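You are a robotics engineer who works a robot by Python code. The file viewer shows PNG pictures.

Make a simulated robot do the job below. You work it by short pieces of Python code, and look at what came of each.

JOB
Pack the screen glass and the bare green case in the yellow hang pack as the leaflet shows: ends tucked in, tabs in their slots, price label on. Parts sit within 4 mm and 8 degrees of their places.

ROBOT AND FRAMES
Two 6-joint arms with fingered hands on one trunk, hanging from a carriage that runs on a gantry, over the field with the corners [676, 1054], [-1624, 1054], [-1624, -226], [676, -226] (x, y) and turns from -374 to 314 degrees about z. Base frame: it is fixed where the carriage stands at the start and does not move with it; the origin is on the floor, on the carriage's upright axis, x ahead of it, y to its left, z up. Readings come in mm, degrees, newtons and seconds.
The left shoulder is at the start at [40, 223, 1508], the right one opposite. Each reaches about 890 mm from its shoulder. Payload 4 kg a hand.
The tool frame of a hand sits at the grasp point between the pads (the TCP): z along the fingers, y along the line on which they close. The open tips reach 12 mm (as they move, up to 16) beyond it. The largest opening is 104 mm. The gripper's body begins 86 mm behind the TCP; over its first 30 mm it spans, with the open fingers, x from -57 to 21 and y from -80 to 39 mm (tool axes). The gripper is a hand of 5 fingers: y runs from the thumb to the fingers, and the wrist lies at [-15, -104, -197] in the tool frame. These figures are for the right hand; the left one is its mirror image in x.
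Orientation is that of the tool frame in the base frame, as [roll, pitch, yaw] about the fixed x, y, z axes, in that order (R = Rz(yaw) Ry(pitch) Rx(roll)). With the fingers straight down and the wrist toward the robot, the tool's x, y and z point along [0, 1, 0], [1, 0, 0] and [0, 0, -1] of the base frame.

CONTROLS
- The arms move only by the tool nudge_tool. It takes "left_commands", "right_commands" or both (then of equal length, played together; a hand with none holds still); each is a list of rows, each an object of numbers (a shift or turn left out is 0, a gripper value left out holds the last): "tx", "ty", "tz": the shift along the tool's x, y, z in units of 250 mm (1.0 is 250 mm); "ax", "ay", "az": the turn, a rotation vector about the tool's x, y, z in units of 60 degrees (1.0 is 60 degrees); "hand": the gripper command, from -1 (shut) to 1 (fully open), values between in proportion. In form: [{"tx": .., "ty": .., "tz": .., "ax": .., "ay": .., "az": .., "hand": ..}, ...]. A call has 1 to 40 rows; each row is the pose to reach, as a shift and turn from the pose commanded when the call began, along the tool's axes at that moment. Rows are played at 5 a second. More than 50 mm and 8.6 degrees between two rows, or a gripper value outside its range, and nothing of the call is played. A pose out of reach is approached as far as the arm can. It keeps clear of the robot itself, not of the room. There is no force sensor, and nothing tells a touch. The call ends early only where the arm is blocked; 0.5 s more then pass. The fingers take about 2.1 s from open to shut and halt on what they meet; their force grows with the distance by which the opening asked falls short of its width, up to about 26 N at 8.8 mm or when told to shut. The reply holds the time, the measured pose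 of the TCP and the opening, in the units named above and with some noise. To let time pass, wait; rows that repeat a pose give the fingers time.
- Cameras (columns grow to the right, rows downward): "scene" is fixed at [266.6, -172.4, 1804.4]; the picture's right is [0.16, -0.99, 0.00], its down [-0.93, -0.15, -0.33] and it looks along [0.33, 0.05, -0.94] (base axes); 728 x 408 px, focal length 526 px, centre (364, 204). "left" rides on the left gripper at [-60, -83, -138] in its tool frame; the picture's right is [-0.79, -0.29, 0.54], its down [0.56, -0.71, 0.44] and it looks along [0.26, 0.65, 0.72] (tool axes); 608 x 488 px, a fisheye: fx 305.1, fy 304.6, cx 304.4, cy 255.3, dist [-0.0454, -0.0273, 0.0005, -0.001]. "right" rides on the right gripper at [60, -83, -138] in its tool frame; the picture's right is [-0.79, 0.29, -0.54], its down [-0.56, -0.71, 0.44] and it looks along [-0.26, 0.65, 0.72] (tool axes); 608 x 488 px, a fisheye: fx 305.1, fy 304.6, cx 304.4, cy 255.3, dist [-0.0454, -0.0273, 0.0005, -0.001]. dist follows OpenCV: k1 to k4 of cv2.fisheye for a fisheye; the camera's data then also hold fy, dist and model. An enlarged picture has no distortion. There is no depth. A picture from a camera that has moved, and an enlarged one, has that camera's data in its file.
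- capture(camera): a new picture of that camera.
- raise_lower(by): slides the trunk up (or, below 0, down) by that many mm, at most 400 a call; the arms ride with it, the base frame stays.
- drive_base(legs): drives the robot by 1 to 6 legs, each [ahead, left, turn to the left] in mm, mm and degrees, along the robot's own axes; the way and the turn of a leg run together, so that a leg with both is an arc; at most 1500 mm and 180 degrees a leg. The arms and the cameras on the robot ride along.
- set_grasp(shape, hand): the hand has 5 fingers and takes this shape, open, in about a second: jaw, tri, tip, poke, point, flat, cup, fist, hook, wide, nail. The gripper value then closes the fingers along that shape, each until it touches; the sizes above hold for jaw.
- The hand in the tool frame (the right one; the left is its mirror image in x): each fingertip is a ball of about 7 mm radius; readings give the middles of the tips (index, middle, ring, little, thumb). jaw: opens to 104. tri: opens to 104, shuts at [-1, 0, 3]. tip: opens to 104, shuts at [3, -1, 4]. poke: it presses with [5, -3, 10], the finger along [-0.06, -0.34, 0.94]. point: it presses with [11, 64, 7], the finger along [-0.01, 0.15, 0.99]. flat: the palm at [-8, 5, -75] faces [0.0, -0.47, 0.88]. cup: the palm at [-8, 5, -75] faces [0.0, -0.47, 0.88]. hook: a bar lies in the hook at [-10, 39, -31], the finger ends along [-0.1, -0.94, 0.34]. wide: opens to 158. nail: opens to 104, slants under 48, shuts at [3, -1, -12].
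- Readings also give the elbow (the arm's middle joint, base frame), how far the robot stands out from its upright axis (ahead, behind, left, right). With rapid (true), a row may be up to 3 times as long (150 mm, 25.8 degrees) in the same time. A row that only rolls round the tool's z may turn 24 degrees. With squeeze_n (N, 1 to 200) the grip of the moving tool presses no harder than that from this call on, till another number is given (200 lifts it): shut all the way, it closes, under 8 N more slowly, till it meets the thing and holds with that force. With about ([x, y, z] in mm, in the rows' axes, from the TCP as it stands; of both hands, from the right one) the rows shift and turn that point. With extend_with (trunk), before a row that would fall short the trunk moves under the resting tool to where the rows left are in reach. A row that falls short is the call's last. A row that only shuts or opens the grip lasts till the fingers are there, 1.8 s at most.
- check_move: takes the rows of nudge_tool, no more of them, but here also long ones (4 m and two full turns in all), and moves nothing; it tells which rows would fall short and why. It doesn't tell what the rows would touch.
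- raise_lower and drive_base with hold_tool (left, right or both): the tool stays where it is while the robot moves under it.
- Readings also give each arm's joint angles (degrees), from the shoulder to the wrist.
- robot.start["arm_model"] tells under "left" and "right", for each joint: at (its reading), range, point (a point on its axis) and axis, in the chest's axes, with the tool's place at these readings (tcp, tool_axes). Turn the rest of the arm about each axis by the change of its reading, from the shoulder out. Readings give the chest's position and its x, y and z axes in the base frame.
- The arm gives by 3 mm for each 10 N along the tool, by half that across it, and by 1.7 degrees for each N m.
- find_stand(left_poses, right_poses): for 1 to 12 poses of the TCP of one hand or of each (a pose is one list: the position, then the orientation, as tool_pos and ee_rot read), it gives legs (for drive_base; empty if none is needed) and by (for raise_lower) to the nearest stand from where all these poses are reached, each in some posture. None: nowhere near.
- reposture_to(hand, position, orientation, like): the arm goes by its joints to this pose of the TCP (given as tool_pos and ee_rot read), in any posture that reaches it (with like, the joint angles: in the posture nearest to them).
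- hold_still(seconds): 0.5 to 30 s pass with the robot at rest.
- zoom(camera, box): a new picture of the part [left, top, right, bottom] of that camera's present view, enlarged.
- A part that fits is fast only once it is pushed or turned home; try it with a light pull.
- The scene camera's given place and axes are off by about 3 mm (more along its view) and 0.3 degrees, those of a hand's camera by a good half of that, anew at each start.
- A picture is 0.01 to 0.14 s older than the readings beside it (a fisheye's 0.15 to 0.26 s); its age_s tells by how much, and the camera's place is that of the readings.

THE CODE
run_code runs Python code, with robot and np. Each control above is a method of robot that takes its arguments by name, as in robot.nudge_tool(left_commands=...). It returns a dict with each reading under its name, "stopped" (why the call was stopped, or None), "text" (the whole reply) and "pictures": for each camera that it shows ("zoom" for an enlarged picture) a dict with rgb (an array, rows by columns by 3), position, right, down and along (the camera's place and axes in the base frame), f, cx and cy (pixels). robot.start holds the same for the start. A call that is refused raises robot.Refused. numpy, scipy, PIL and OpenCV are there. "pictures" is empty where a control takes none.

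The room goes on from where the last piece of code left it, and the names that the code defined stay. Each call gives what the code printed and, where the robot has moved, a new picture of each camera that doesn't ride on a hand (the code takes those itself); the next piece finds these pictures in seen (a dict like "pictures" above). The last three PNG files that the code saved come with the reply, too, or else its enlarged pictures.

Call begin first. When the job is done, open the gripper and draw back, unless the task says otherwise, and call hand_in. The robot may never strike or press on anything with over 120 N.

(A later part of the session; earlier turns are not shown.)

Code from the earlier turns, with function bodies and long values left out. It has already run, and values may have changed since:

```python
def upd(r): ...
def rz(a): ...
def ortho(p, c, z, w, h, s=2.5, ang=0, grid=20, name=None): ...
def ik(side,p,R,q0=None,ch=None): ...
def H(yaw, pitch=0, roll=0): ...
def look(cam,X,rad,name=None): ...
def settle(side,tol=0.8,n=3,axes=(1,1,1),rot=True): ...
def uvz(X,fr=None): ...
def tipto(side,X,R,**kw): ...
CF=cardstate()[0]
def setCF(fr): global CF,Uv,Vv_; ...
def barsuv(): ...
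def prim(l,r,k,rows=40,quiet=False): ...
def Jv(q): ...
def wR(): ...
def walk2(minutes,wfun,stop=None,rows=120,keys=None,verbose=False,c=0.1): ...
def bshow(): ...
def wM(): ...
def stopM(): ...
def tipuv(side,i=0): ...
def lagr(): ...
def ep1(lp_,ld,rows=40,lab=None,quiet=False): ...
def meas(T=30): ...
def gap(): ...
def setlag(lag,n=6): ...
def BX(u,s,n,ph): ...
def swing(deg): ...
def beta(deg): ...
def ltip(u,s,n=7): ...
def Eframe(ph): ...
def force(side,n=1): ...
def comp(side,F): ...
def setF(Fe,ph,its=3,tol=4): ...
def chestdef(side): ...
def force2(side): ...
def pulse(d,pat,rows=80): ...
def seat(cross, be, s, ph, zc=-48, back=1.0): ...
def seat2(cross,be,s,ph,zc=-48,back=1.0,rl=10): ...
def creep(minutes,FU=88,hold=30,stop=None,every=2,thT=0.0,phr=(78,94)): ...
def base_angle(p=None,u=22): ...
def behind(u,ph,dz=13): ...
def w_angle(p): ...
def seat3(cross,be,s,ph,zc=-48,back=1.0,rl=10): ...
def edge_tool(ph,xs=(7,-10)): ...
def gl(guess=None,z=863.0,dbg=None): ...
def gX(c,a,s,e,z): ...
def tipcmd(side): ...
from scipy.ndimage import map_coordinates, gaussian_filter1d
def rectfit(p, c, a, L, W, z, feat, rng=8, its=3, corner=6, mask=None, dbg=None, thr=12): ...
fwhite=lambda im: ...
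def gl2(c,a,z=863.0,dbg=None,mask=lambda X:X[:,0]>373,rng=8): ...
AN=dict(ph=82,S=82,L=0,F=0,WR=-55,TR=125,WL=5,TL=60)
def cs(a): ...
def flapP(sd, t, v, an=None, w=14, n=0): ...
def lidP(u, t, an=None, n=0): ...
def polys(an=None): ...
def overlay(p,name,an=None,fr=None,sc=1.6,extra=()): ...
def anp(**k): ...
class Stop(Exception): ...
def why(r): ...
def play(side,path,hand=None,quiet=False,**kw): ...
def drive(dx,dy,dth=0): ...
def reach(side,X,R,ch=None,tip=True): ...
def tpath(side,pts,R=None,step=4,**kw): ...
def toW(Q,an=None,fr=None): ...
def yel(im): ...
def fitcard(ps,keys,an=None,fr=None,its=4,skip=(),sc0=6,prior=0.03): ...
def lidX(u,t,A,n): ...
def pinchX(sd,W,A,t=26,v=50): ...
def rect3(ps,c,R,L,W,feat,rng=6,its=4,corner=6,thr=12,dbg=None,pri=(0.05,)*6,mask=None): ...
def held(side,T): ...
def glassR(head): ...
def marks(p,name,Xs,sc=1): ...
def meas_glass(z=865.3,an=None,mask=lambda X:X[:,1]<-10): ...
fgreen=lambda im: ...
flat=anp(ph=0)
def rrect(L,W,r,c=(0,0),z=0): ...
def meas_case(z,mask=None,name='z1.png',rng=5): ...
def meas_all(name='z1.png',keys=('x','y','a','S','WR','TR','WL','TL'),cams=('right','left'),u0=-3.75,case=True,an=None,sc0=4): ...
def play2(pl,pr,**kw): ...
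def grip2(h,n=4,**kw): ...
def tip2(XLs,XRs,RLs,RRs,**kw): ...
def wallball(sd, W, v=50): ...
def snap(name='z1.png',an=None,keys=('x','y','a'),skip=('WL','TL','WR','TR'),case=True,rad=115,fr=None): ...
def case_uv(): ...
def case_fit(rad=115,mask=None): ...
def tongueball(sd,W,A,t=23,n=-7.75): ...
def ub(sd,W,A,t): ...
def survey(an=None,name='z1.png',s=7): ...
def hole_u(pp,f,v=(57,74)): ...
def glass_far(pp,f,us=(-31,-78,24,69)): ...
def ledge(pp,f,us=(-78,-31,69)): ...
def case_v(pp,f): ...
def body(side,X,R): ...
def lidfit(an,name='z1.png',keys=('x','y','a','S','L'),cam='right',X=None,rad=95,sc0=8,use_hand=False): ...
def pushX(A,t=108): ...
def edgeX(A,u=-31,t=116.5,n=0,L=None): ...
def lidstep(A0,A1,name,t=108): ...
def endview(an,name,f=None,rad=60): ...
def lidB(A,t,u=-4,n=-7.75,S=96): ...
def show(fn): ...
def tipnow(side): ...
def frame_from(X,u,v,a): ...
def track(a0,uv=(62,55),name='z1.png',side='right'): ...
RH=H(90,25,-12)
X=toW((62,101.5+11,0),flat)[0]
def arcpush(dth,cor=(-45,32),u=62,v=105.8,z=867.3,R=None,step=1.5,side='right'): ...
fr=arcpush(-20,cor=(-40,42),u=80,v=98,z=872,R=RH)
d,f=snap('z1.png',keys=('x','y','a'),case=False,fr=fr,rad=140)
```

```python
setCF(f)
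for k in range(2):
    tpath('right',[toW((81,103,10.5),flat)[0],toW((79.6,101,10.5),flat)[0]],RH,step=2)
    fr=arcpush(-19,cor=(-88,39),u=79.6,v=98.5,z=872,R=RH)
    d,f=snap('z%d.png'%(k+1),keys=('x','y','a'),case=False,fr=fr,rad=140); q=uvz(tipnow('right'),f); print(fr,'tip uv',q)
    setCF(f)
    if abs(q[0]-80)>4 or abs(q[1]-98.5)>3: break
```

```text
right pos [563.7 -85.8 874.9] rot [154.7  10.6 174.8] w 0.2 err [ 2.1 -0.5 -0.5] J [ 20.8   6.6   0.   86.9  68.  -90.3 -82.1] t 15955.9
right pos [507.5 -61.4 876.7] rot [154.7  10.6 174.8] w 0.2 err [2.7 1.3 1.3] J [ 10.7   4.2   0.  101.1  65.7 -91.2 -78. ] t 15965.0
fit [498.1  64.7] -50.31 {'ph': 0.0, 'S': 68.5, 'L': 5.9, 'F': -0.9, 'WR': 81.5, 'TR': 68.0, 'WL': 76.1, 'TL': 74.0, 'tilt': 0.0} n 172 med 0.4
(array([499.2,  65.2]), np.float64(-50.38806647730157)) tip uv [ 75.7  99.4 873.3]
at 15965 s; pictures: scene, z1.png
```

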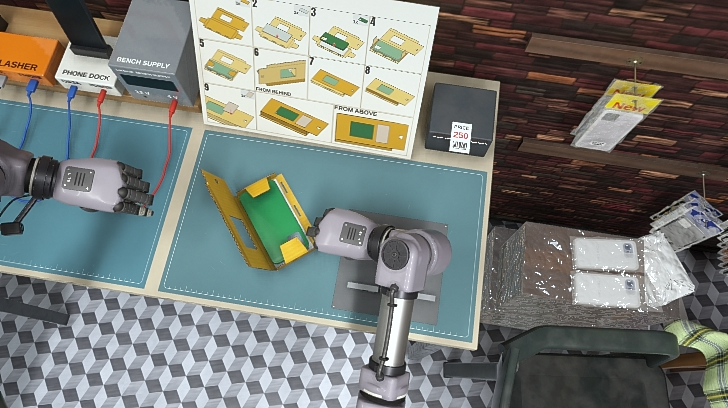

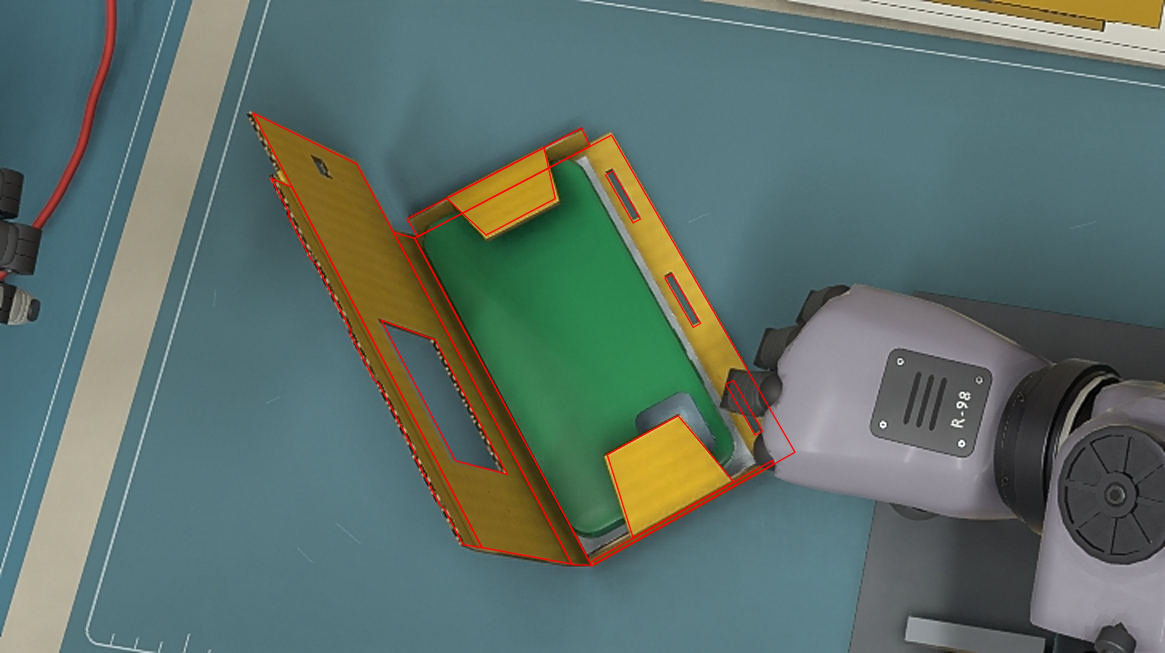

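```python
setCF(f)
for k in range(2):
    tpath('right',[toW((79,104,10),flat)[0],toW((81.5,102,10),flat)[0]],RH,step=2)
    dth=max(-20,-90-CF[1])
    fr=arcpush(dth,cor=(-88,39),u=81.5,v=98.5,z=871.5,R=RH)
    d,f=snap('z%d.png'%(k+1),keys=('x','y','a'),case=False,fr=fr,rad=140); q=uvz(tipnow('right'),f); print(fr,'tip uv',q)
    setCF(f)
    if abs(q[0]-80)>4.5 or abs(q[1]-98.5)>3: break
```

```text
right pos [505.9 -68.4 874. ] rot [154.7  10.6 174.8] w 0.2 err [ 1.2 -1.3 -0.9] J [ 10.5   5.2   0.  100.9  66.6 -90.8 -78.3] t 15966.2
right pos [454.8 -24.3 875.1] rot [154.7  10.6 174.8] w 0.2 err [-0.5 -0.8  0.2] J [  2.4  -3.    0.  111.2  58.7 -93.7 -77.3] t 15976.4
fit [498.3  75.1] -54.35 {'ph': 0.0, 'S': 68.5, 'L': 5.9, 'F': -0.9, 'WR': 81.5, 'TR': 68.0, 'WL': 76.1, 'TL': 74.0, 'tilt': 0.0} n 166 med 0.47
(array([494.7,  98. ]), np.float64(-70.30513818578808)) tip uv [ 96.   52.  871.7]
at 15976 s; pictures: scene, z1.png
```

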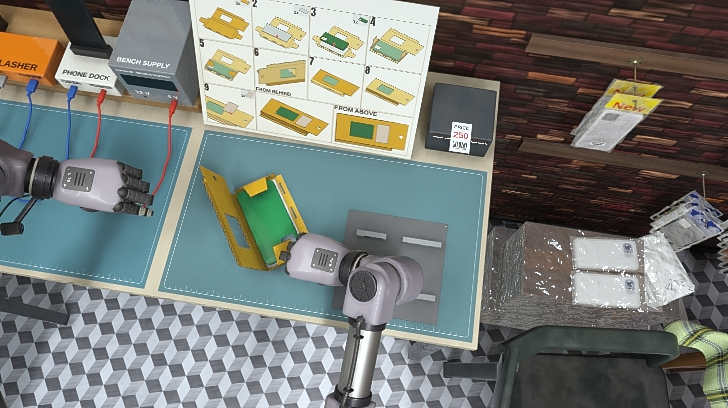

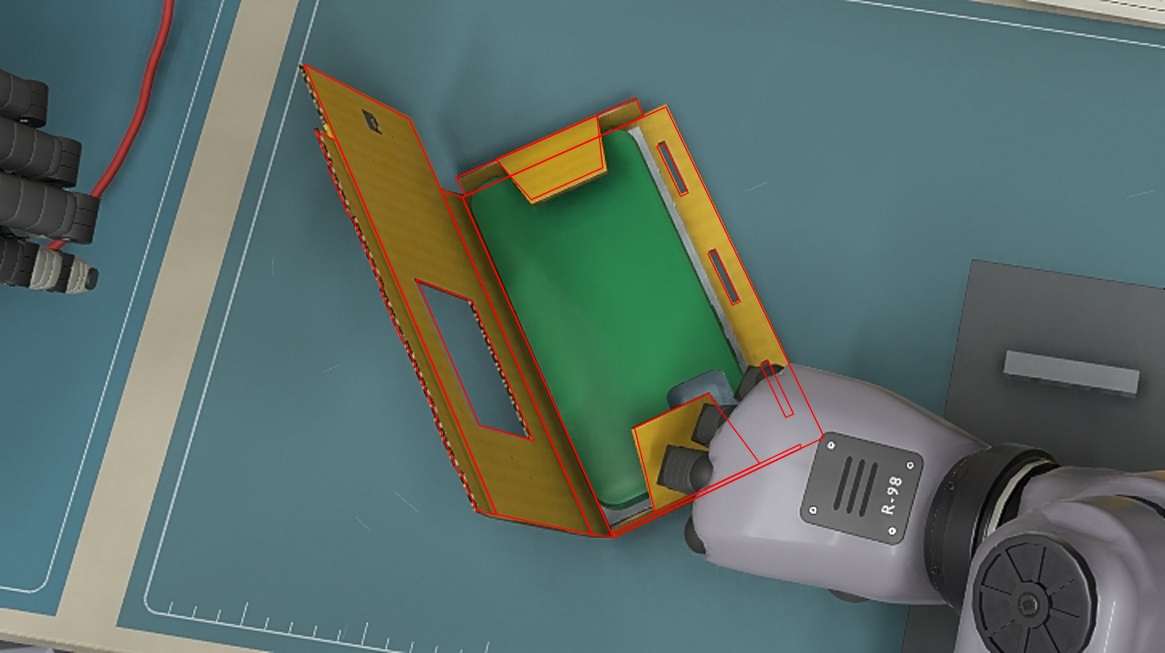

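```python
setCF(f)
tpath('right',[toW((98,55,22),flat)[0],toW((96,110,22),flat)[0],toW((79,106,10.5),flat)[0]],RH,step=6); settle('right',tol=0.6)
def stage(dth,u=79,name='z1.png',cor=(-88,39)):
    tpath('right',[toW((u,103,10.5),flat)[0]],RH,step=2); settle('right',tol=0.6)
    fr=arcpush(dth,cor=cor,u=u,v=99,z=872,R=RH)
    d,f=snap(name,keys=('x','y','a'),case=False,fr=fr,rad=140); q=uvz(tipnow('right'),f); print(fr,'tip uv',q); setCF(f); return q
d,f=snap('z1.png',keys=('x','y','a','WR'),skip=('TL','TR'),case=False,rad=120); setCF(f)
for k in range(4):
    dth=max(-10,-90-CF[1])
    if dth>-1: break
    q=stage(dth,78.5)
    if abs(q[0]-78.5)>4.5 or abs(q[1]-99)>3: break
```

```text
right pos [501.8 -57.5 876.3] rot [154.5  10.7 174.7] w 0.2 err [1.8 0.8 0.9] J [  9.9   3.7   0.  102.2  65.2 -91.4 -77.8] t 15980.1
fit [498.3  75.2] -54.45 {'ph': 0.0, 'S': 68.5, 'L': 5.9, 'F': -0.9, 'WR': 76.4, 'TR': 68.0, 'WL': 76.1, 'TL': 74.0, 'tilt': 0.0} n 227 med 0.37
right pos [497.9 -54.1 877. ] rot [154.7  10.6 174.8] w 0.2 err [-0.6  1.5  1.6] J [  9.2   3.1   0.  103.2  64.5 -91.6 -77.6] t 15982.3
right pos [474.1 -30.8 876.2] rot [154.7  10.6 174.8] w 0.2 err [1.7 1.8 0.8] J [  5.5  -1.2   0.  107.9  60.4 -93.  -77.2] t 15988.8
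fit [495.9  91.9] -64.14 {'ph': 0.0, 'S': 68.5, 'L': 5.9, 'F': -0.9, 'WR': 81.5, 'TR': 68.0, 'WL': 76.1, 'TL': 74.0, 'tilt': 0.0} n 171 med 0.38
(array([496.4,  91.8]), np.float64(-64.4463064020708)) tip uv [ 76.3  97.9 872.8]
right pos [477.3 -36.1 877.5] rot [154.7  10.6 174.8] w 0.2 err [2.9 0.2 2.1] J [  5.7  -0.5   0.  107.6  61.1 -92.8 -77.1] t 15989.7
right pos [450.2  -9.4 874.2] rot [154.7  10.6 174.8] w 0.2 err [-2.3 -0.1 -1.2] J [  1.7  -6.2   0.  111.7  55.7 -94.6 -78.2] t 15996.3
fit [498.1 108.5] -72.95 {'ph': 0.0, 'S': 68.5, 'L': 5.9, 'F': -0.9, 'WR': 81.5, 'TR': 68.0, 'WL': 76.1, 'TL': 74.0, 'tilt': 0.0} n 169 med 0.36
(array([496.8, 108.6]), np.float64(-74.13724743172774)) tip uv [ 83.9  96.2 870.8]
at 15996 s; pictures: scene, z1.png
```

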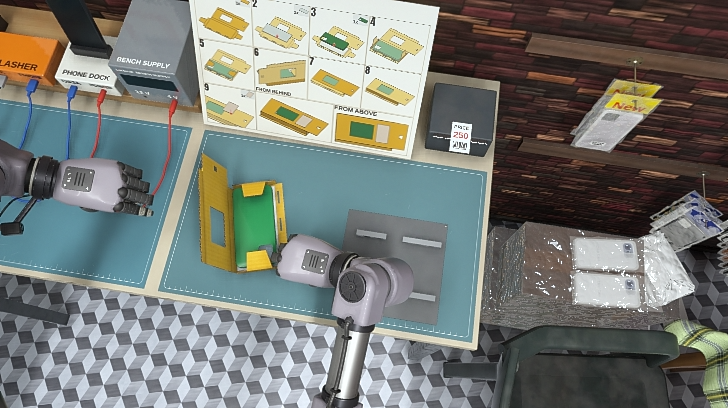

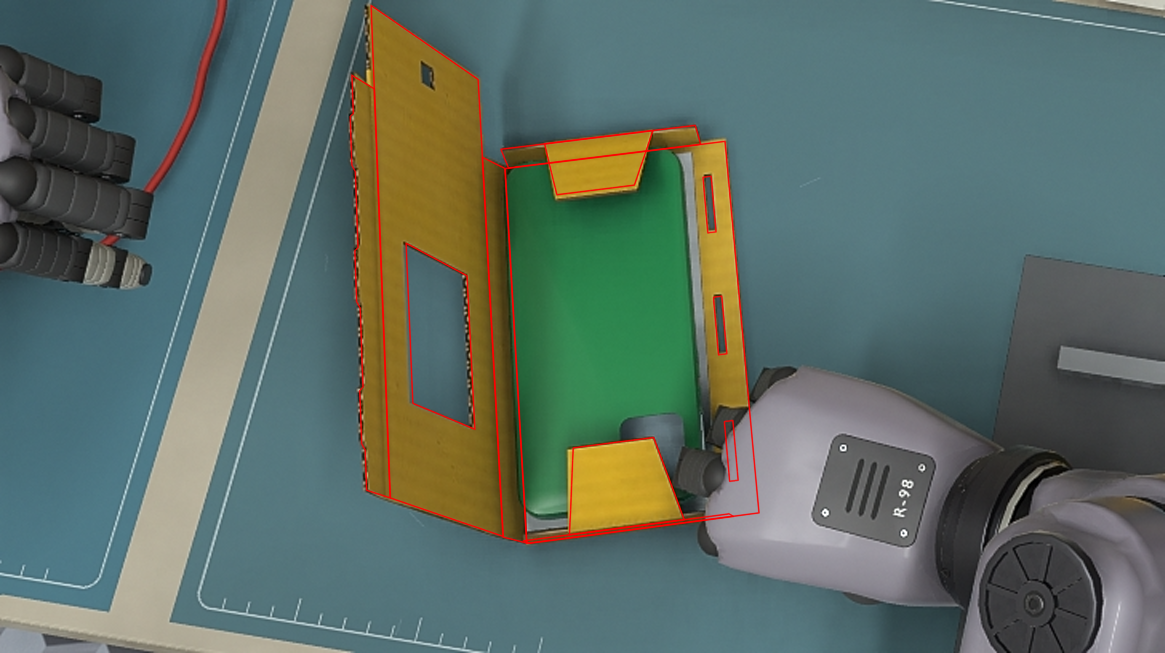

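```python
X=tipcmd('right')
tpath('right',[X+[0,-12,0],X+[0,-55,25]],RH,step=8)
drive(0,40,0)
tpath('right',[toW((78.5,108,10.5),flat)[0]],RH,step=5); settle('right',tol=0.6)
for k in range(3):
    dth=max(-9,-90-CF[1])
    if dth>-1.5: break
    q=stage(dth,78)
    if abs(q[0]-78.5)>4.5 or abs(q[1]-99)>3: break
```

```text
right pos [451.6 -64.2 899.3] rot [154.6  10.7 174.8] w 0.2 err [-0.9  0.1 -1.1] J [  2.1   6.4   0.  115.7  67.6 -92.3 -71.9] t 15998.4
['robot x, y, heading: [32.6, 85.9, -1.5]', 'chest position: [35.0, 86.5, 1304.6]'] []
left pos [486.8 256.8 986.8] rot [154.7  -9.2   2. ] w 0.1 err [0. 0. 0.] J [ 11.2  27.6   0.  116.5  88.5 -88.7 -60.1] t 15999.8
right pos [451.8 -24.6 901. ] rot [154.7  10.7 174.8] w 0.2 err [0. 0. 0.] J [  2.1   6.4   0.  115.7  67.6 -92.3 -71.9] t 15999.8
right pos [458.3 -17.  873.6] rot [154.5  10.8 174.8] w 0.2 err [-0.5  2.1 -1.8] J [  2.5   4.4   0.  110.8  65.8 -91.2 -76.4] t 16001.4
right pos [456.  -13.4 876. ] rot [154.6  10.7 174.7] w 0.2 err [-1.8  0.7  0.6] J [  2.5   3.6   0.  111.2  64.9 -91.7 -76.1] t 16003.6
right pos [440.9  11.1 875.7] rot [154.6  10.7 174.7] w 0.2 err [-0.9 -2.   0.3] J [ -0.1  -2.    0.  114.1  59.7 -93.7 -76.9] t 16009.8
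fit [501.  121.6] -80.32 {'ph': 0.0, 'S': 68.5, 'L': 5.9, 'F': -0.9, 'WR': 81.5, 'TR': 68.0, 'WL': 76.1, 'TL': 74.0, 'tilt': 0.0} n 167 med 0.3
(array([501. , 123.3]), np.float64(-81.95369501474596)) tip uv [ 81.6  96.8 872.3]
right pos [443.8   6.2 876.3] rot [154.6  10.7 174.7] w 0.2 err [-1.7  0.5  0.9] J [  0.4  -0.8   0.  113.6  60.8 -93.2 -76.6] t 16011.1
right pos [432.8  36.5 874.3] rot [154.6  10.7 174.7] w 0.2 err [-0.3  1.8 -1.1] J [ -1.4  -7.6   0.  115.1  54.5 -95.6 -78.4] t 16017.2
fit [506.1 135.4] -88.46 {'ph': 0.0, 'S': 68.5, 'L': 5.9, 'F': -0.9, 'WR': 81.5, 'TR': 68.0, 'WL': 76.1, 'TL': 74.0, 'tilt': 0.0} n 165 med 0.34
(array([505.8, 135.9]), np.float64(-89.32265835733679)) tip uv [ 80.1  95.5 870.9]
at 16017 s; pictures: scene, z1.png
```

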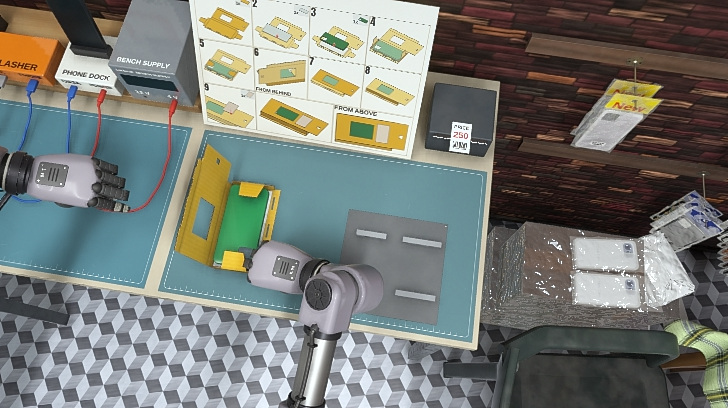

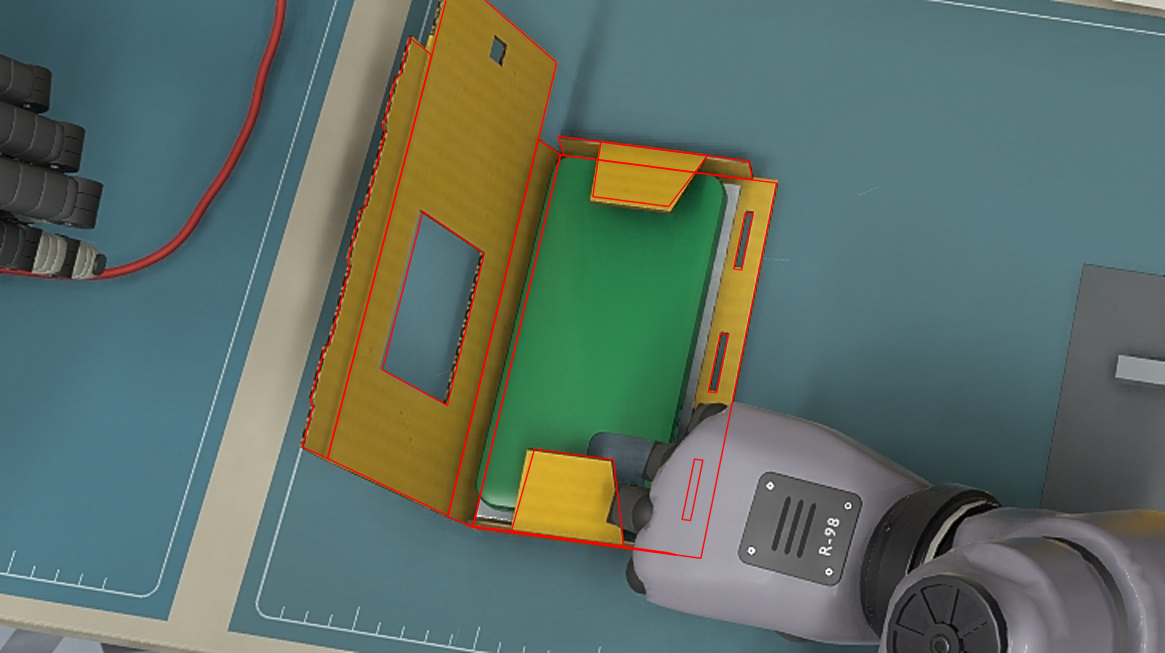

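```python
X=tipcmd('right')
tpath('right',[X+[0,-14,0],X+[30,-80,45]],RH,step=8)
RH=H(90,25)
tipto('right',[490,-70,925],RH,step=15)
d,f=snap('z1.png',keys=('x','y','a','S','L','WR','TR','WL','TL'),skip=(),case=False,rad=125); setCF(f); AN.update(d)
d,f=survey(name='z2.png'); print(hole_u(survey.p,f),ledge(survey.p,f),case_v(survey.p,f))
upd(robot.hold_still(seconds=0.5)); q=look('right',toW((0,60,10),flat)[0],100,'z3.png')
```

```text
right pos [464.6 -45.1 919.3] rot [154.5  10.8 174.7] w 0.2 err [ 1.5  0.2 -1.1] J [  4.7  11.6   0.  115.6  72.6 -91.3 -69. ] t 16020.3
right pos [495.7 -71.8 925.4] rot [ 154.8   -0.1 -179.9] w 0.2 err [ 0.9 -0.9 -2.2] J [  17.2   14.     0.   100.3   79.3 -101.2  -65. ] t 16021.3
fit [506.2 135.4] -88.69 {'ph': 0.0, 'S': 66.0, 'L': 9.0, 'F': -0.9, 'WR': 80.0, 'TR': 68.0, 'WL': 75.7, 'TL': 74.0, 'tilt': 0.0} n 247 med 0.19
fit [506.1 135.2] -88.7 {'ph': 0.0, 'S': 66.0, 'L': 9.0, 'F': -0.9, 'WR': 80.0, 'TR': 68.0, 'WL': 75.7, 'TL': 74.0, 'tilt': 0.0} n 203 med 0.21
case v 45.0 ang -0.22
35.125 [np.float64(85.5), np.float64(85.2), np.float64(84.2)] (np.float64(44.9), np.float64(-0.34))
at 16022 s; pictures: scene, z1.png, z2.png, z3.png
```

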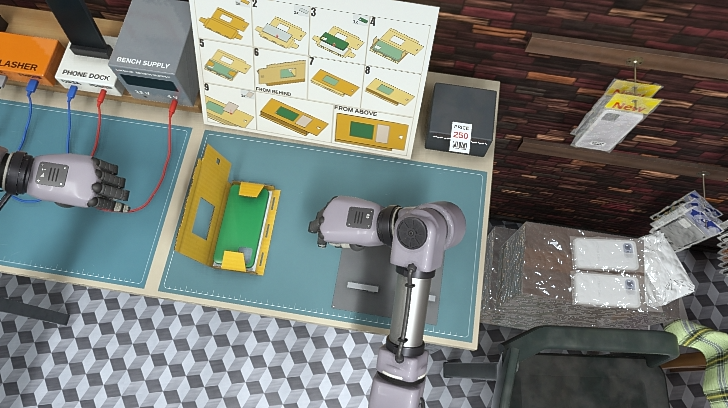

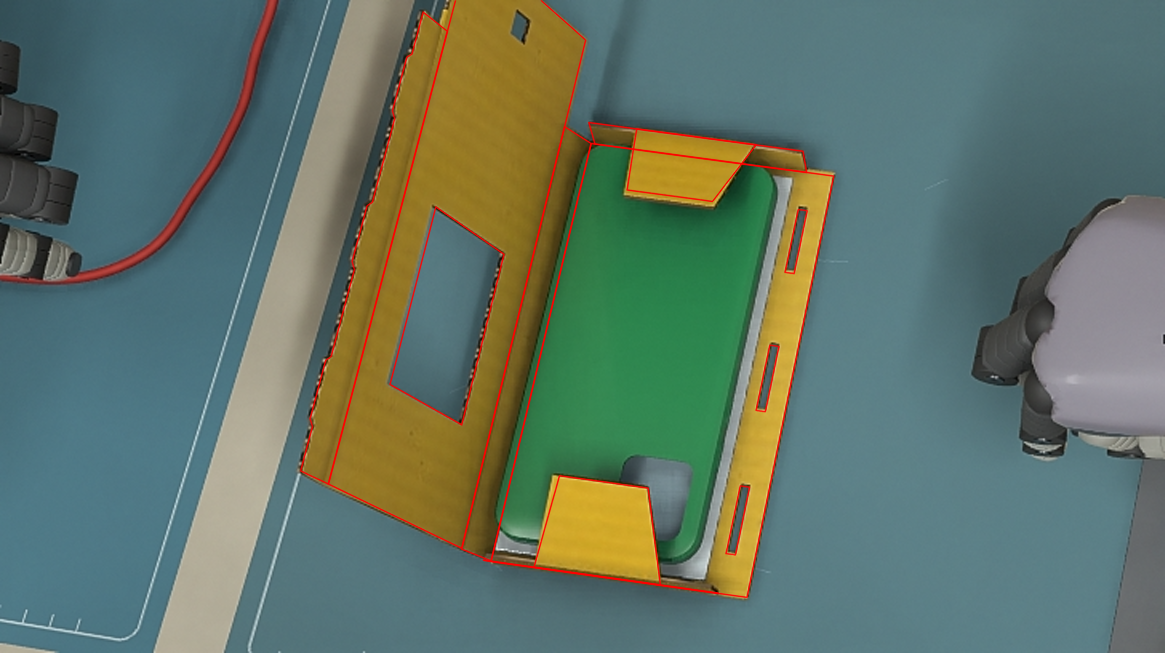

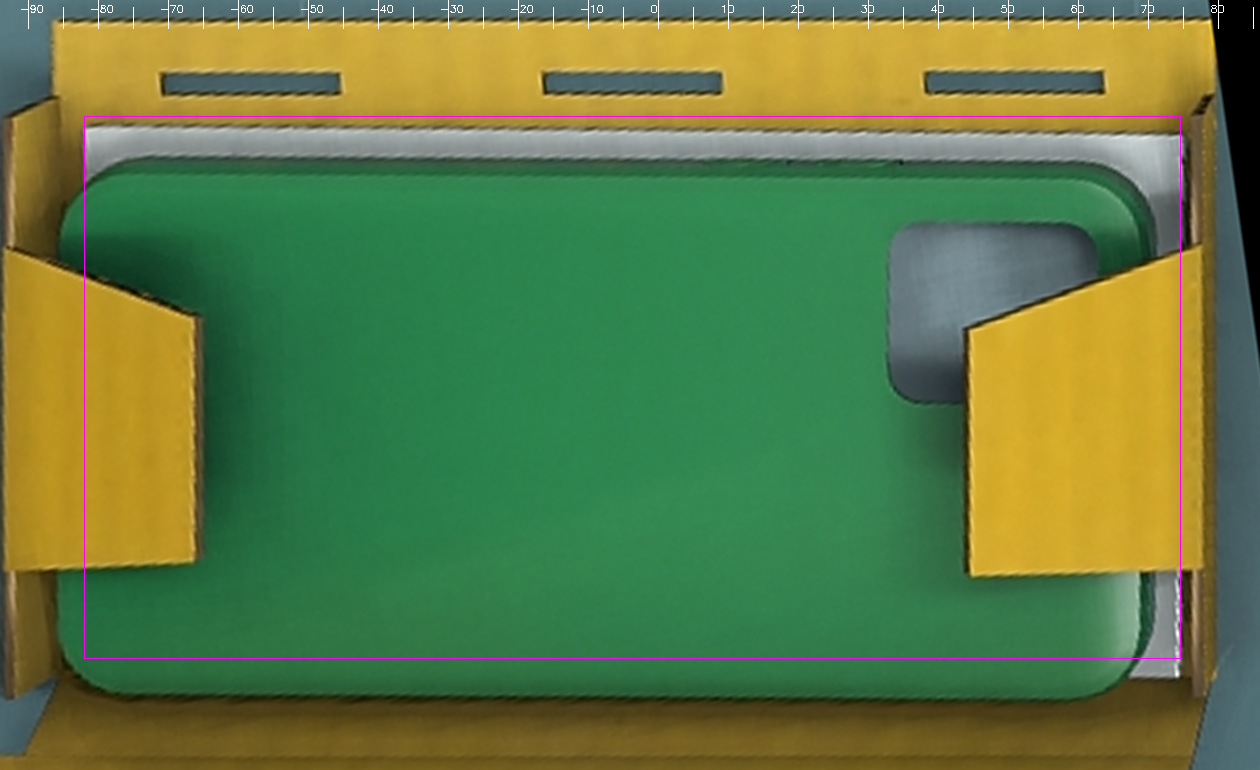

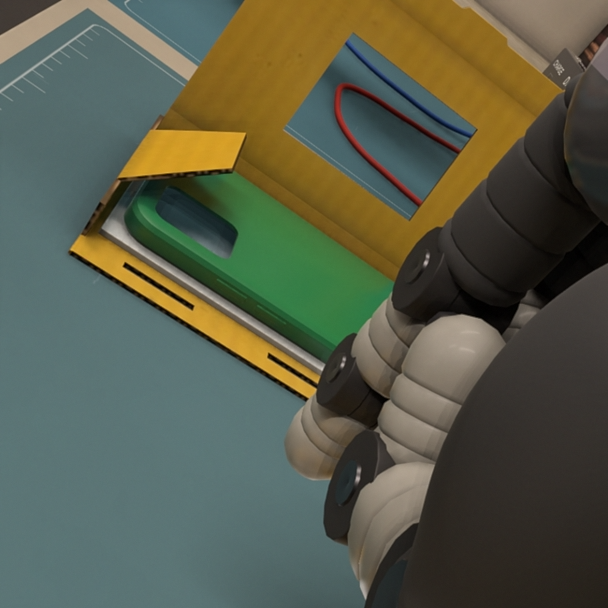

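```python
setCF(f)
RH=H(90,30)
X=toW((-6.7,47,0),flat)[0]; print(reach('right',[X[0],X[1],879],RH), body('right',[X[0],X[1],879],RH))
tipto('right',[X[0],X[1]-20,915],RH,step=12)
tpath('right',[[X[0],X[1],886]],RH,step=4); settle('right',tol=0.6)
tpath('right',[[X[0],X[1],878.2]],RH,step=1); upd(robot.hold_still(seconds=0.5)); a=uvz(tipnow('right')); print(a,force('right',2))
X2=toW((-6.7+3.5,47+5.5,0),flat)[0]
tpath('right',[[X2[0],X2[1],878.2]],RH,step=0.6); upd(robot.hold_still(seconds=0.5)); print(uvz(tipnow('right'))-a)
tpath('right',[[X2[0],X2[1],888]],RH,step=1.5)
tipto('right',[490,-60,925],RH,step=15)
d,f=survey(name='z2.png'); print(hole_u(survey.p,f),ledge(survey.p,f),case_v(survey.p,f))
```

```text
([20, -10, 0, 87, 58, -97, -75], 0.0) {'cam': [459.0, -54.0, 959.0], 'thumbbase': [499.0, -3.0, 928.0], 'thumb': [513.0, 46.0, 904.0], 'wrist': [534.0, -101.0, 1000.0], 'little': [576.0, 75.0, 943.0], 'knuck': [529.0, 93.0, 931.0]}
right pos [519.3  67.7 916.6] rot [ 150.2   -0.3 -179.7] w 0.2 err [ 0.6  0.4 -0.9] J [  20.3   -7.8    0.    92.7   61.3 -100.6  -69.2] t 16024.7
right pos [518.7  87.5 886.8] rot [ 150.1   -0.2 -179.8] w 0.2 err [ 0.   0.2 -1.7] J [ 19.8 -10.3   0.   87.7  58.  -97.9 -74. ] t 16026.9
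right pos [518.6  87.3 882.6] rot [ 150.1   -0.2 -179.8] w 0.2 err [-0.1 -0.   1.9] J [ 19.8 -10.2   0.   86.7  58.  -97.3 -74.9] t 16029.1
[ -6.7  47.2 880.1] [ 0.3 -1.5 -7.6]
right pos [517.   81.8 881.6] rot [ 150.    -0.2 -179.7] w 0.2 err [1.7 0.1 0.9] J [ 19.3  -9.4   0.   87.4  59.  -97.5 -74.7] t 16032.7
[ 2.   5.6 -0.5]
right pos [515.8  81.2 890.5] rot [ 150.1   -0.3 -179.6] w 0.2 err [ 0.5 -0.5  0. ] J [ 19.2  -9.6   0.   89.3  58.9 -98.5 -73.2] t 16035.0
right pos [494.2 -61.  925.9] rot [ 150.2   -0.2 -179.8] w 0.2 err [-0.6  0.1 -1.6] J [ 16.6  14.3   0.   98.5  83.7 -98.9 -66.4] t 16037.5
fit [506.  134.1] -88.59 {'ph': 0.0, 'S': 66.1, 'L': 9.0, 'F': -0.9, 'WR': 80.0, 'TR': 68.0, 'WL': 75.7, 'TL': 74.0, 'tilt': 0.0} n 200 med 0.23
case v 54.0 ang -0.28
36.875 [np.float64(87.6), np.float64(87.6), np.float64(84.6)] (np.float64(53.7), np.float64(-0.61))
at 16037 s; pictures: scene, z2.png
```

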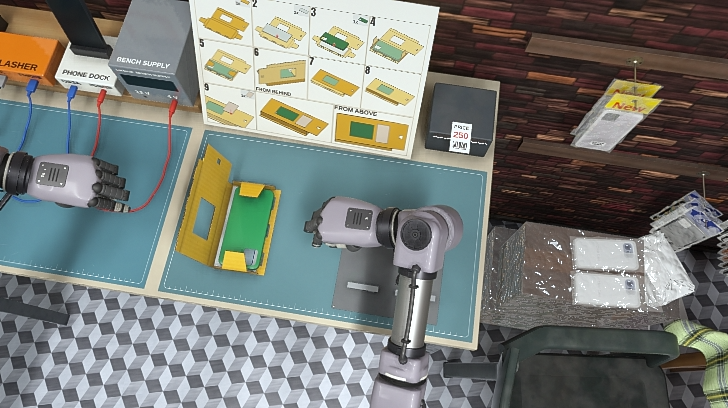

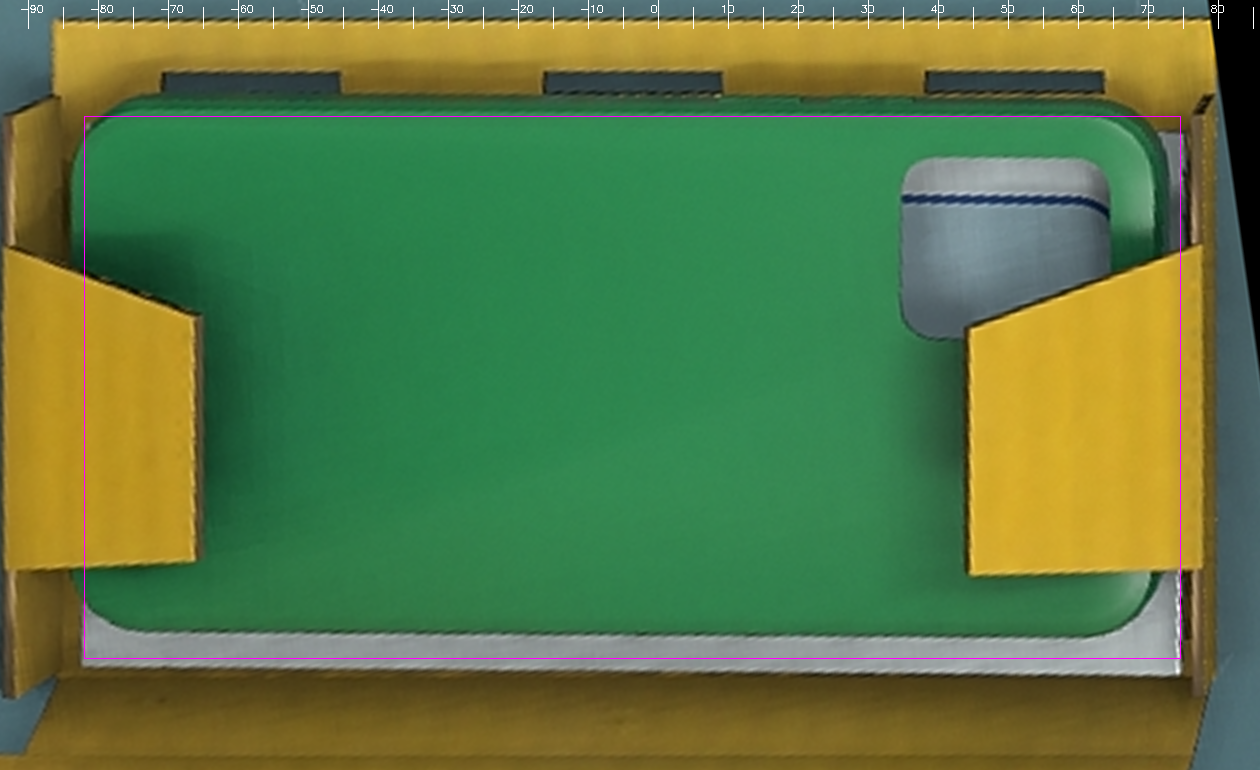

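```python
setCF(f)
RH=H(90,25)
def sidepush(v1,u=-5,z=10.3,v0=103,name='z2.png'):
    tipto('right',toW((u,v0+5,30),flat)[0],RH,step=12)
    tpath('right',[toW((u,v0,z),flat)[0]],RH,step=3); settle('right',tol=0.6)
    tpath('right',[toW((u,v1,z),flat)[0]],RH,step=0.7); upd(robot.hold_still(seconds=0.5)); print('tip',uvz(tipnow('right')))
    tpath('right',[toW((u,v0,z),flat)[0]],RH,step=2)
    tipto('right',[490,-55,915],RH,step=15)
    d,f=survey(name=name); print(hole_u(survey.p,f),ledge(survey.p,f),case_v(survey.p,f)); setCF(f); return d,f
d,f=sidepush(94.8)
```

```text
right pos [517.9  24.8 895.5] rot [ 154.6   -0.1 -179.9] w 0.2 err [-0.6 -0.5  1.4] J [  19.8   -3.3    0.    92.5   61.2 -101.5  -70.6] t 16039.5
right pos [520.   29.9 875.3] rot [ 154.6   -0.1 -179.9] w 0.2 err [ 1.6 -0.4  0.9] J [ 19.8  -3.9   0.   88.5  59.9 -99.5 -74.1] t 16041.1
right pos [518.7  38.9 875.2] rot [ 155.2    0.  -179.9] w 0.2 err [0.5 0.4 0.8] J [ 19.8  -5.5   0.   88.7  57.8 -99.7 -74.1] t 16045.4
tip [ -5.5  94.5 872.7]
right pos [519.1  30.3 874.8] rot [155.2   0.  180. ] w 0.2 err [ 0.7 -0.   0.4] J [ 19.7  -4.4   0.   89.   59.  -99.8 -73.9] t 16047.2
right pos [493.9 -56.  919.1] rot [155.3   0.1 179.9] w 0.2 err [-0.9 -0.1  1.5] J [  16.7   10.9    0.   100.7   75.7 -101.7  -65.4] t 16049.0
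fit [506.  134.2] -88.58 {'ph': 0.0, 'S': 66.1, 'L': 9.0, 'F': -0.9, 'WR': 80.0, 'TR': 68.0, 'WL': 75.7, 'TL': 74.0, 'tilt': 0.0} n 202 med 0.21
case v 49.6 ang -0.26
36.375 [np.float64(84.7), np.float64(83.3), np.float64(83.7)] (np.float64(49.6), np.float64(-0.3))
at 16049 s; pictures: scene, z2.png
```

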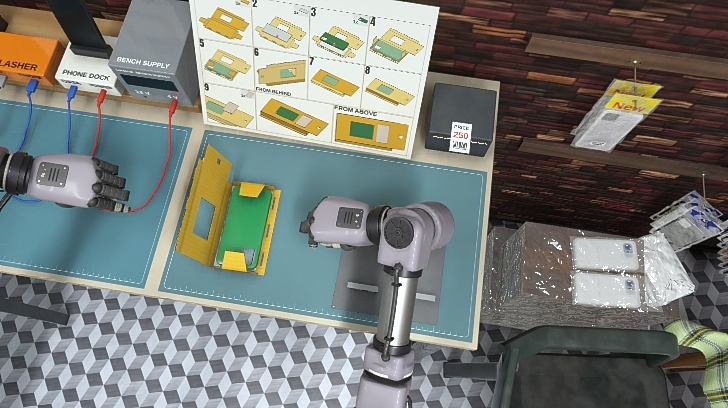

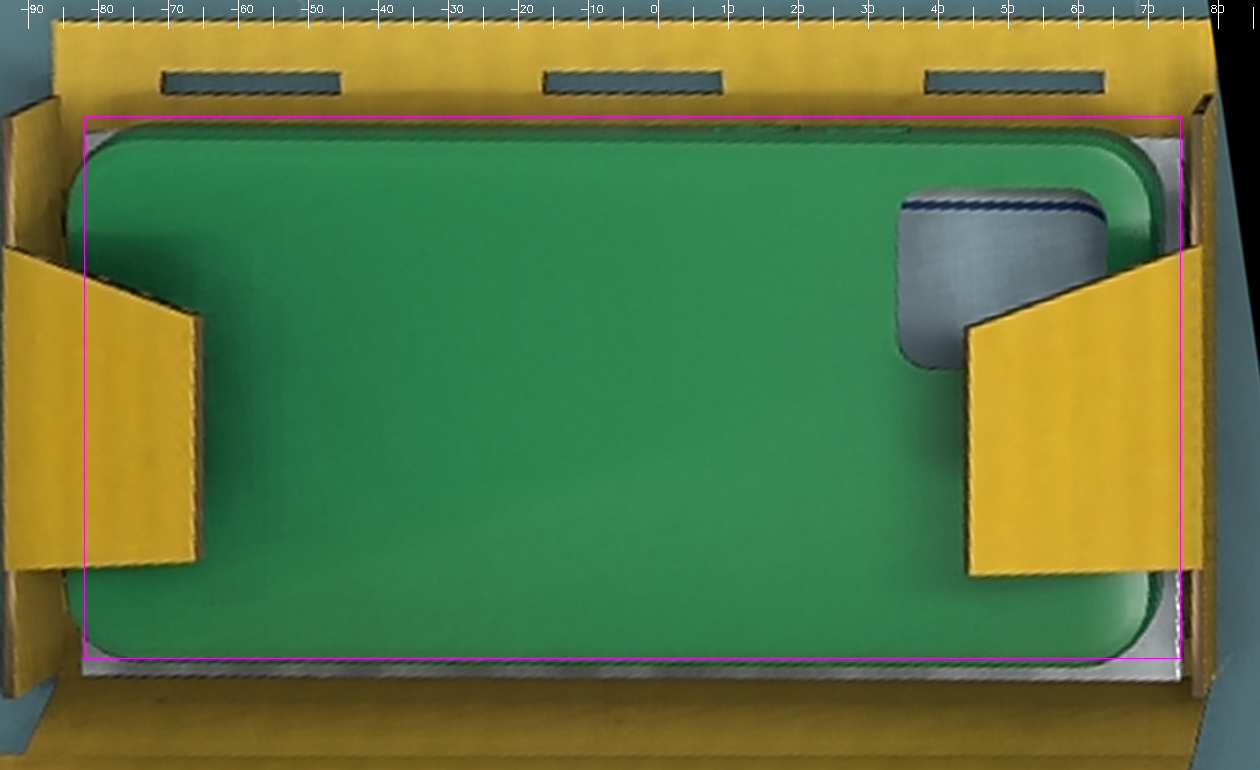

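```python
RH=H(90,35)
tipto('right',[590,-40,905],RH,step=15); upd(robot.hold_still(seconds=0.7))
q=look('right',toW((-4,85,5),flat)[0],95,'z1.png')
q=look('right',toW((-55,85,5),flat)[0],45,'z2.png')
q=look('right',toW((45,85,5),flat)[0],45,'z3.png')
```

```text
right pos [594.4 -42.3 907.2] rot [145.4   0.2 180. ] w 0.2 err [-0.4 -1.  -0.2] J [ 36.1   8.    0.   63.4  79.1 -97.7 -82.5] t 16051.4
at 16052 s; pictures: scene, z1.png, z2.png, z3.png
```

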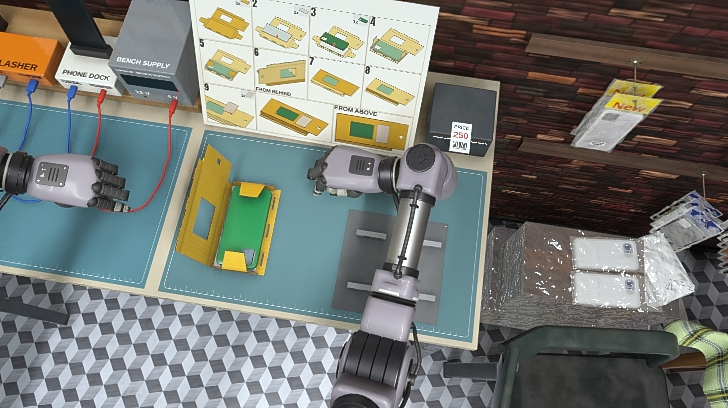

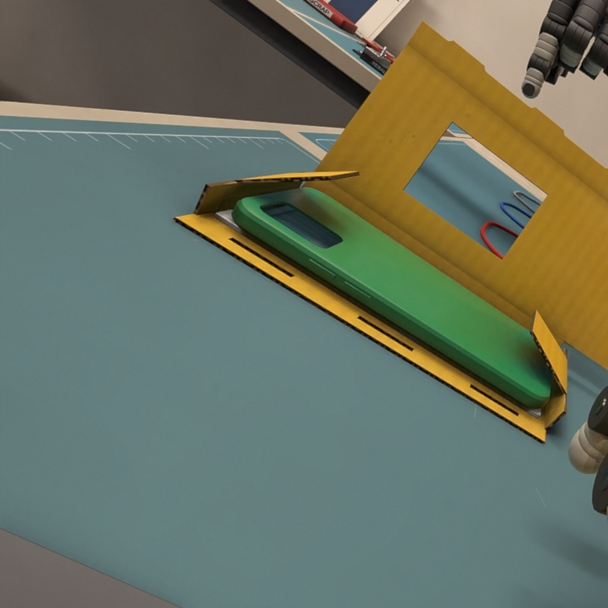

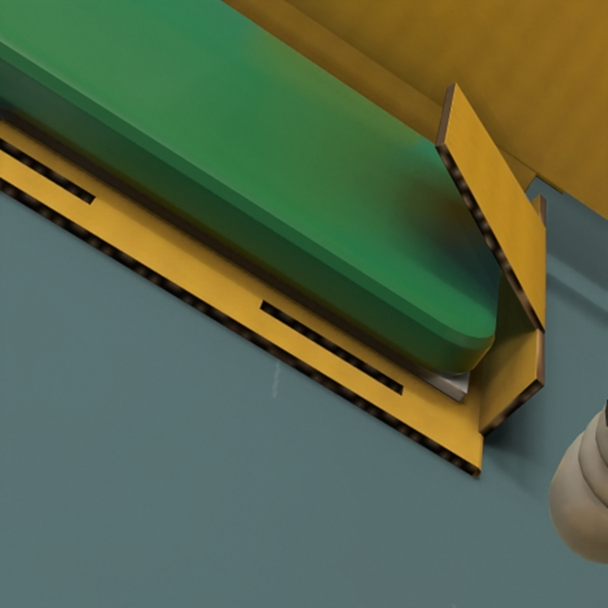

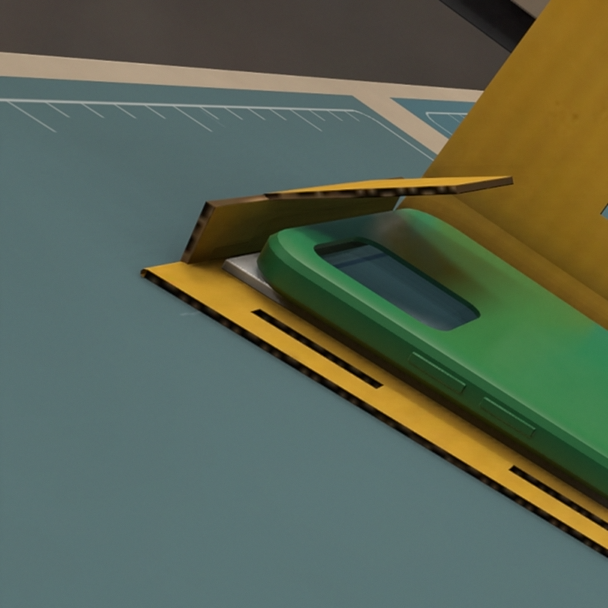

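```python
RH=H(90,30)
def topdrag(u,v,du,dv,zc,name='z2.png',R=None,ret=True):
    R=RH if R is None else R
    X=toW((u,v,0),flat)[0]; X2=toW((u+du,v+dv,0),flat)[0]
    tipto('right',[X[0],X[1]-10,915],R,step=12)
    tpath('right',[[X[0],X[1],zc+7]],R,step=4); settle('right',tol=0.6)
    tpath('right',[[X[0],X[1],zc]],R,step=1); upd(robot.hold_still(seconds=0.5)); a=uvz(tipnow('right')); print(a,force('right',2))
    tpath('right',[[X2[0],X2[1],zc]],R,step=0.6); upd(robot.hold_still(seconds=0.5)); print('moved',uvz(tipnow('right'))-a)
    tpath('right',[[X2[0],X2[1],zc+8],[X2[0],X2[1]-3,900]],R,step=2)
    if ret:
        tipto('right',[490,-55,920],R,step=15)
        d,f=survey(name=name); print(hole_u(survey.p,f),ledge(survey.p,f),case_v(survey.p,f)); setCF(f); return d,f
d,f=topdrag(-5.5,47,3.5,6.5,878.6)
```

```text
right pos [519.4  76.  921.3] rot [150.    0.4 179.7] w 0.2 err [ 1.9 -0.3  3.8] J [  20.    -9.2    0.    93.5   59.7 -100.2  -69. ] t 16054.9
right pos [517.8  86.9 887.4] rot [150.    0.3 179.6] w 0.2 err [ 0.3  0.6 -0.7] J [ 19.2 -10.3   0.   88.6  57.9 -97.4 -74.1] t 16056.8
right pos [519.2  86.1 881.7] rot [149.7   0.1 179.8] w 0.2 err [ 1.7 -0.2  0.6] J [ 19.3  -9.8   0.   87.2  58.6 -96.7 -75.1] t 16060.3
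[ -7.2  47.4 879.2] [-11.6   1.5  -2. ]
right pos [516.6  80.9 883.4] rot [149.6   0.2 179.7] w 0.2 err [2.5 1.2 2.3] J [ 18.7  -9.1   0.   88.4  59.5 -97.1 -74.6] t 16064.0
moved [2.7 5.2 1.7]
right pos [516.1  74.5 902.2] rot [149.7   0.1 179.8] w 0.2 err [ 2.  -2.2 -0.3] J [ 18.9  -8.9   0.   91.7  60.  -98.9 -71.6] t 16067.2
right pos [494.4 -57.1 921.5] rot [149.7   0.2 179.7] w 0.2 err [-0.4 -1.  -1. ] J [ 16.3  13.8   0.   98.1  83.2 -98.1 -67.4] t 16069.6
fit [506.  134.2] -88.57 {'ph': 0.0, 'S': 66.1, 'L': 9.0, 'F': -0.9, 'WR': 80.0, 'TR': 68.0, 'WL': 75.7, 'TL': 74.0, 'tilt': 0.0} n 202 med 0.25
case v 49.5 ang 0.0
39.125 [np.float64(93.6), np.float64(94.7), np.float64(93.8)] (np.float64(48.0), np.float64(0.0))
at 16070 s; pictures: scene, z2.png
```

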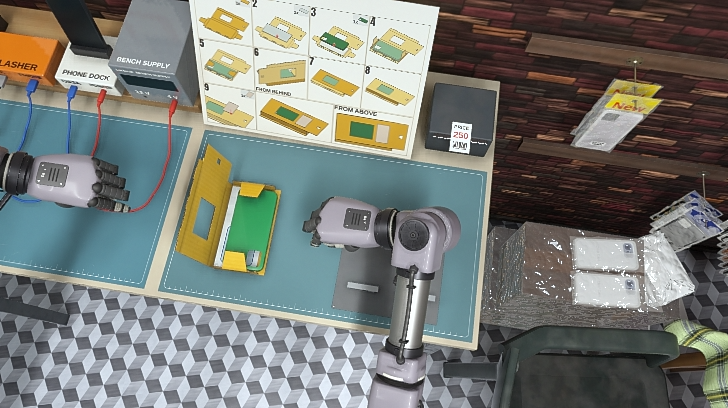

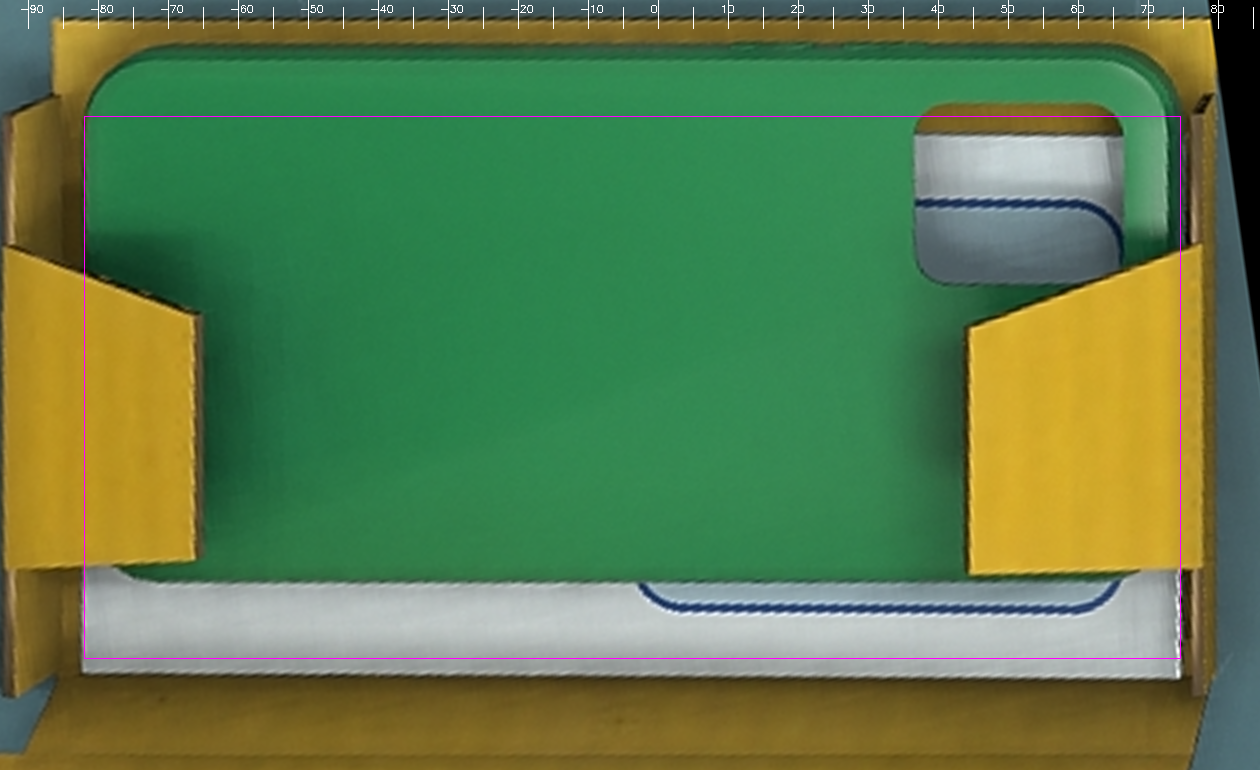

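```python
drive(0,35,0)
RH=H(90,32)
X=toW((-4,13.5,0),flat)[0]; print(reach('right',[X[0],X[1],870],RH))
def gedge(pp,f,us=(-65,-40,-15,20,50)):
    out=[]
    for u in us:
        s=10; O=toW((u,10,0),flat,f)[0]; im=ortho(pp,O,864.0,6,12,s,ang=f[1],grid=0).astype(float).mean(1)
        g=gaussian_filter1d(im[:,2],2,order=1); i=np.argmin(g); out.append(round(16-i/s,1))
    return out
print(gedge(survey.p,f))
d,f=topdrag(-4,13.5,0,1.5,869.8); print(gedge(survey.p,f))
```

```text
['robot x, y, heading: [36.5, 120.7, -1.3]', 'chest position: [35.2, 121.5, 1305.1]'] []
left pos [486.7 291.2 988.6] rot [154.7  -9.2   2. ] w 0.1 err [0. 0. 0.] J [ 11.2  27.6   0.  116.5  88.5 -88.7 -60.1] t 16070.9
right pos [497.2 -22.4 921.6] rot [149.9   0.3 179.7] w 0.2 err [0. 0. 0.] J [ 16.4  13.6   0.   98.   82.9 -98.2 -67.4] t 16070.9
([19, -9, 0, 86, 61, -96, -77], 0.0)
[np.float64(8.7), np.float64(8.6), np.float64(8.5), np.float64(8.3), np.float64(8.1)]
right pos [515.  111.1 917.5] rot [148.2  -0.3 179.9] w 0.2 err [-0.1  1.5  0.1] J [ 19.   -8.2   0.   93.6  62.5 -99.5 -69.1] t 16073.7
right pos [514.6 118.7 878.8] rot [148.4  -0.1 179.8] w 0.2 err [-0.5 -0.9 -0.4] J [ 18.4  -9.    0.   87.4  60.8 -96.3 -75.3] t 16076.2
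right pos [516.5 118.7 873.9] rot [ 147.9    0.  -180. ] w 0.2 err [ 1.4 -0.9  1.7] J [ 18.6  -8.7   0.   86.   61.2 -95.8 -76.5] t 16079.8
[ -5.3  14.4 871.4] [-9.   2.4 -5.4]
right pos [513.8 119.4 873.4] rot [ 147.9    0.  -180. ] w 0.2 err [-1.4  1.3  1.2] J [ 18.4  -8.6   0.   86.3  61.4 -95.9 -76.4] t 16081.5
moved [ 2.6 -0.8 -0.4]
right pos [513.9 115.5 901.8] rot [ 147.9    0.  -180. ] w 0.2 err [-1.3  0.4 -0.6] J [ 18.7  -8.8   0.   91.1  61.8 -98.3 -71.9] t 16085.6
right pos [494.6 -55.8 921.9] rot [ 147.9    0.  -180. ] w 0.2 err [-0.2  0.4 -0.5] J [ 16.7  19.6   0.   94.9  90.3 -97.1 -69.9] t 16088.5
fit [506.  134.1] -88.55 {'ph': 0.0, 'S': 66.1, 'L': 9.0, 'F': -0.9, 'WR': 80.0, 'TR': 68.0, 'WL': 75.7, 'TL': 74.0, 'tilt': 0.0} n 205 med 0.25
case v 49.5 ang 0.0
39.125 [np.float64(93.7), np.float64(94.7), np.float64(93.8)] (np.float64(48.0), np.float64(0.0))
[np.float64(8.7), np.float64(8.6), np.float64(8.5), np.float64(8.2), np.float64(8.1)]
at 16088 s; pictures: scene, z2.png
```

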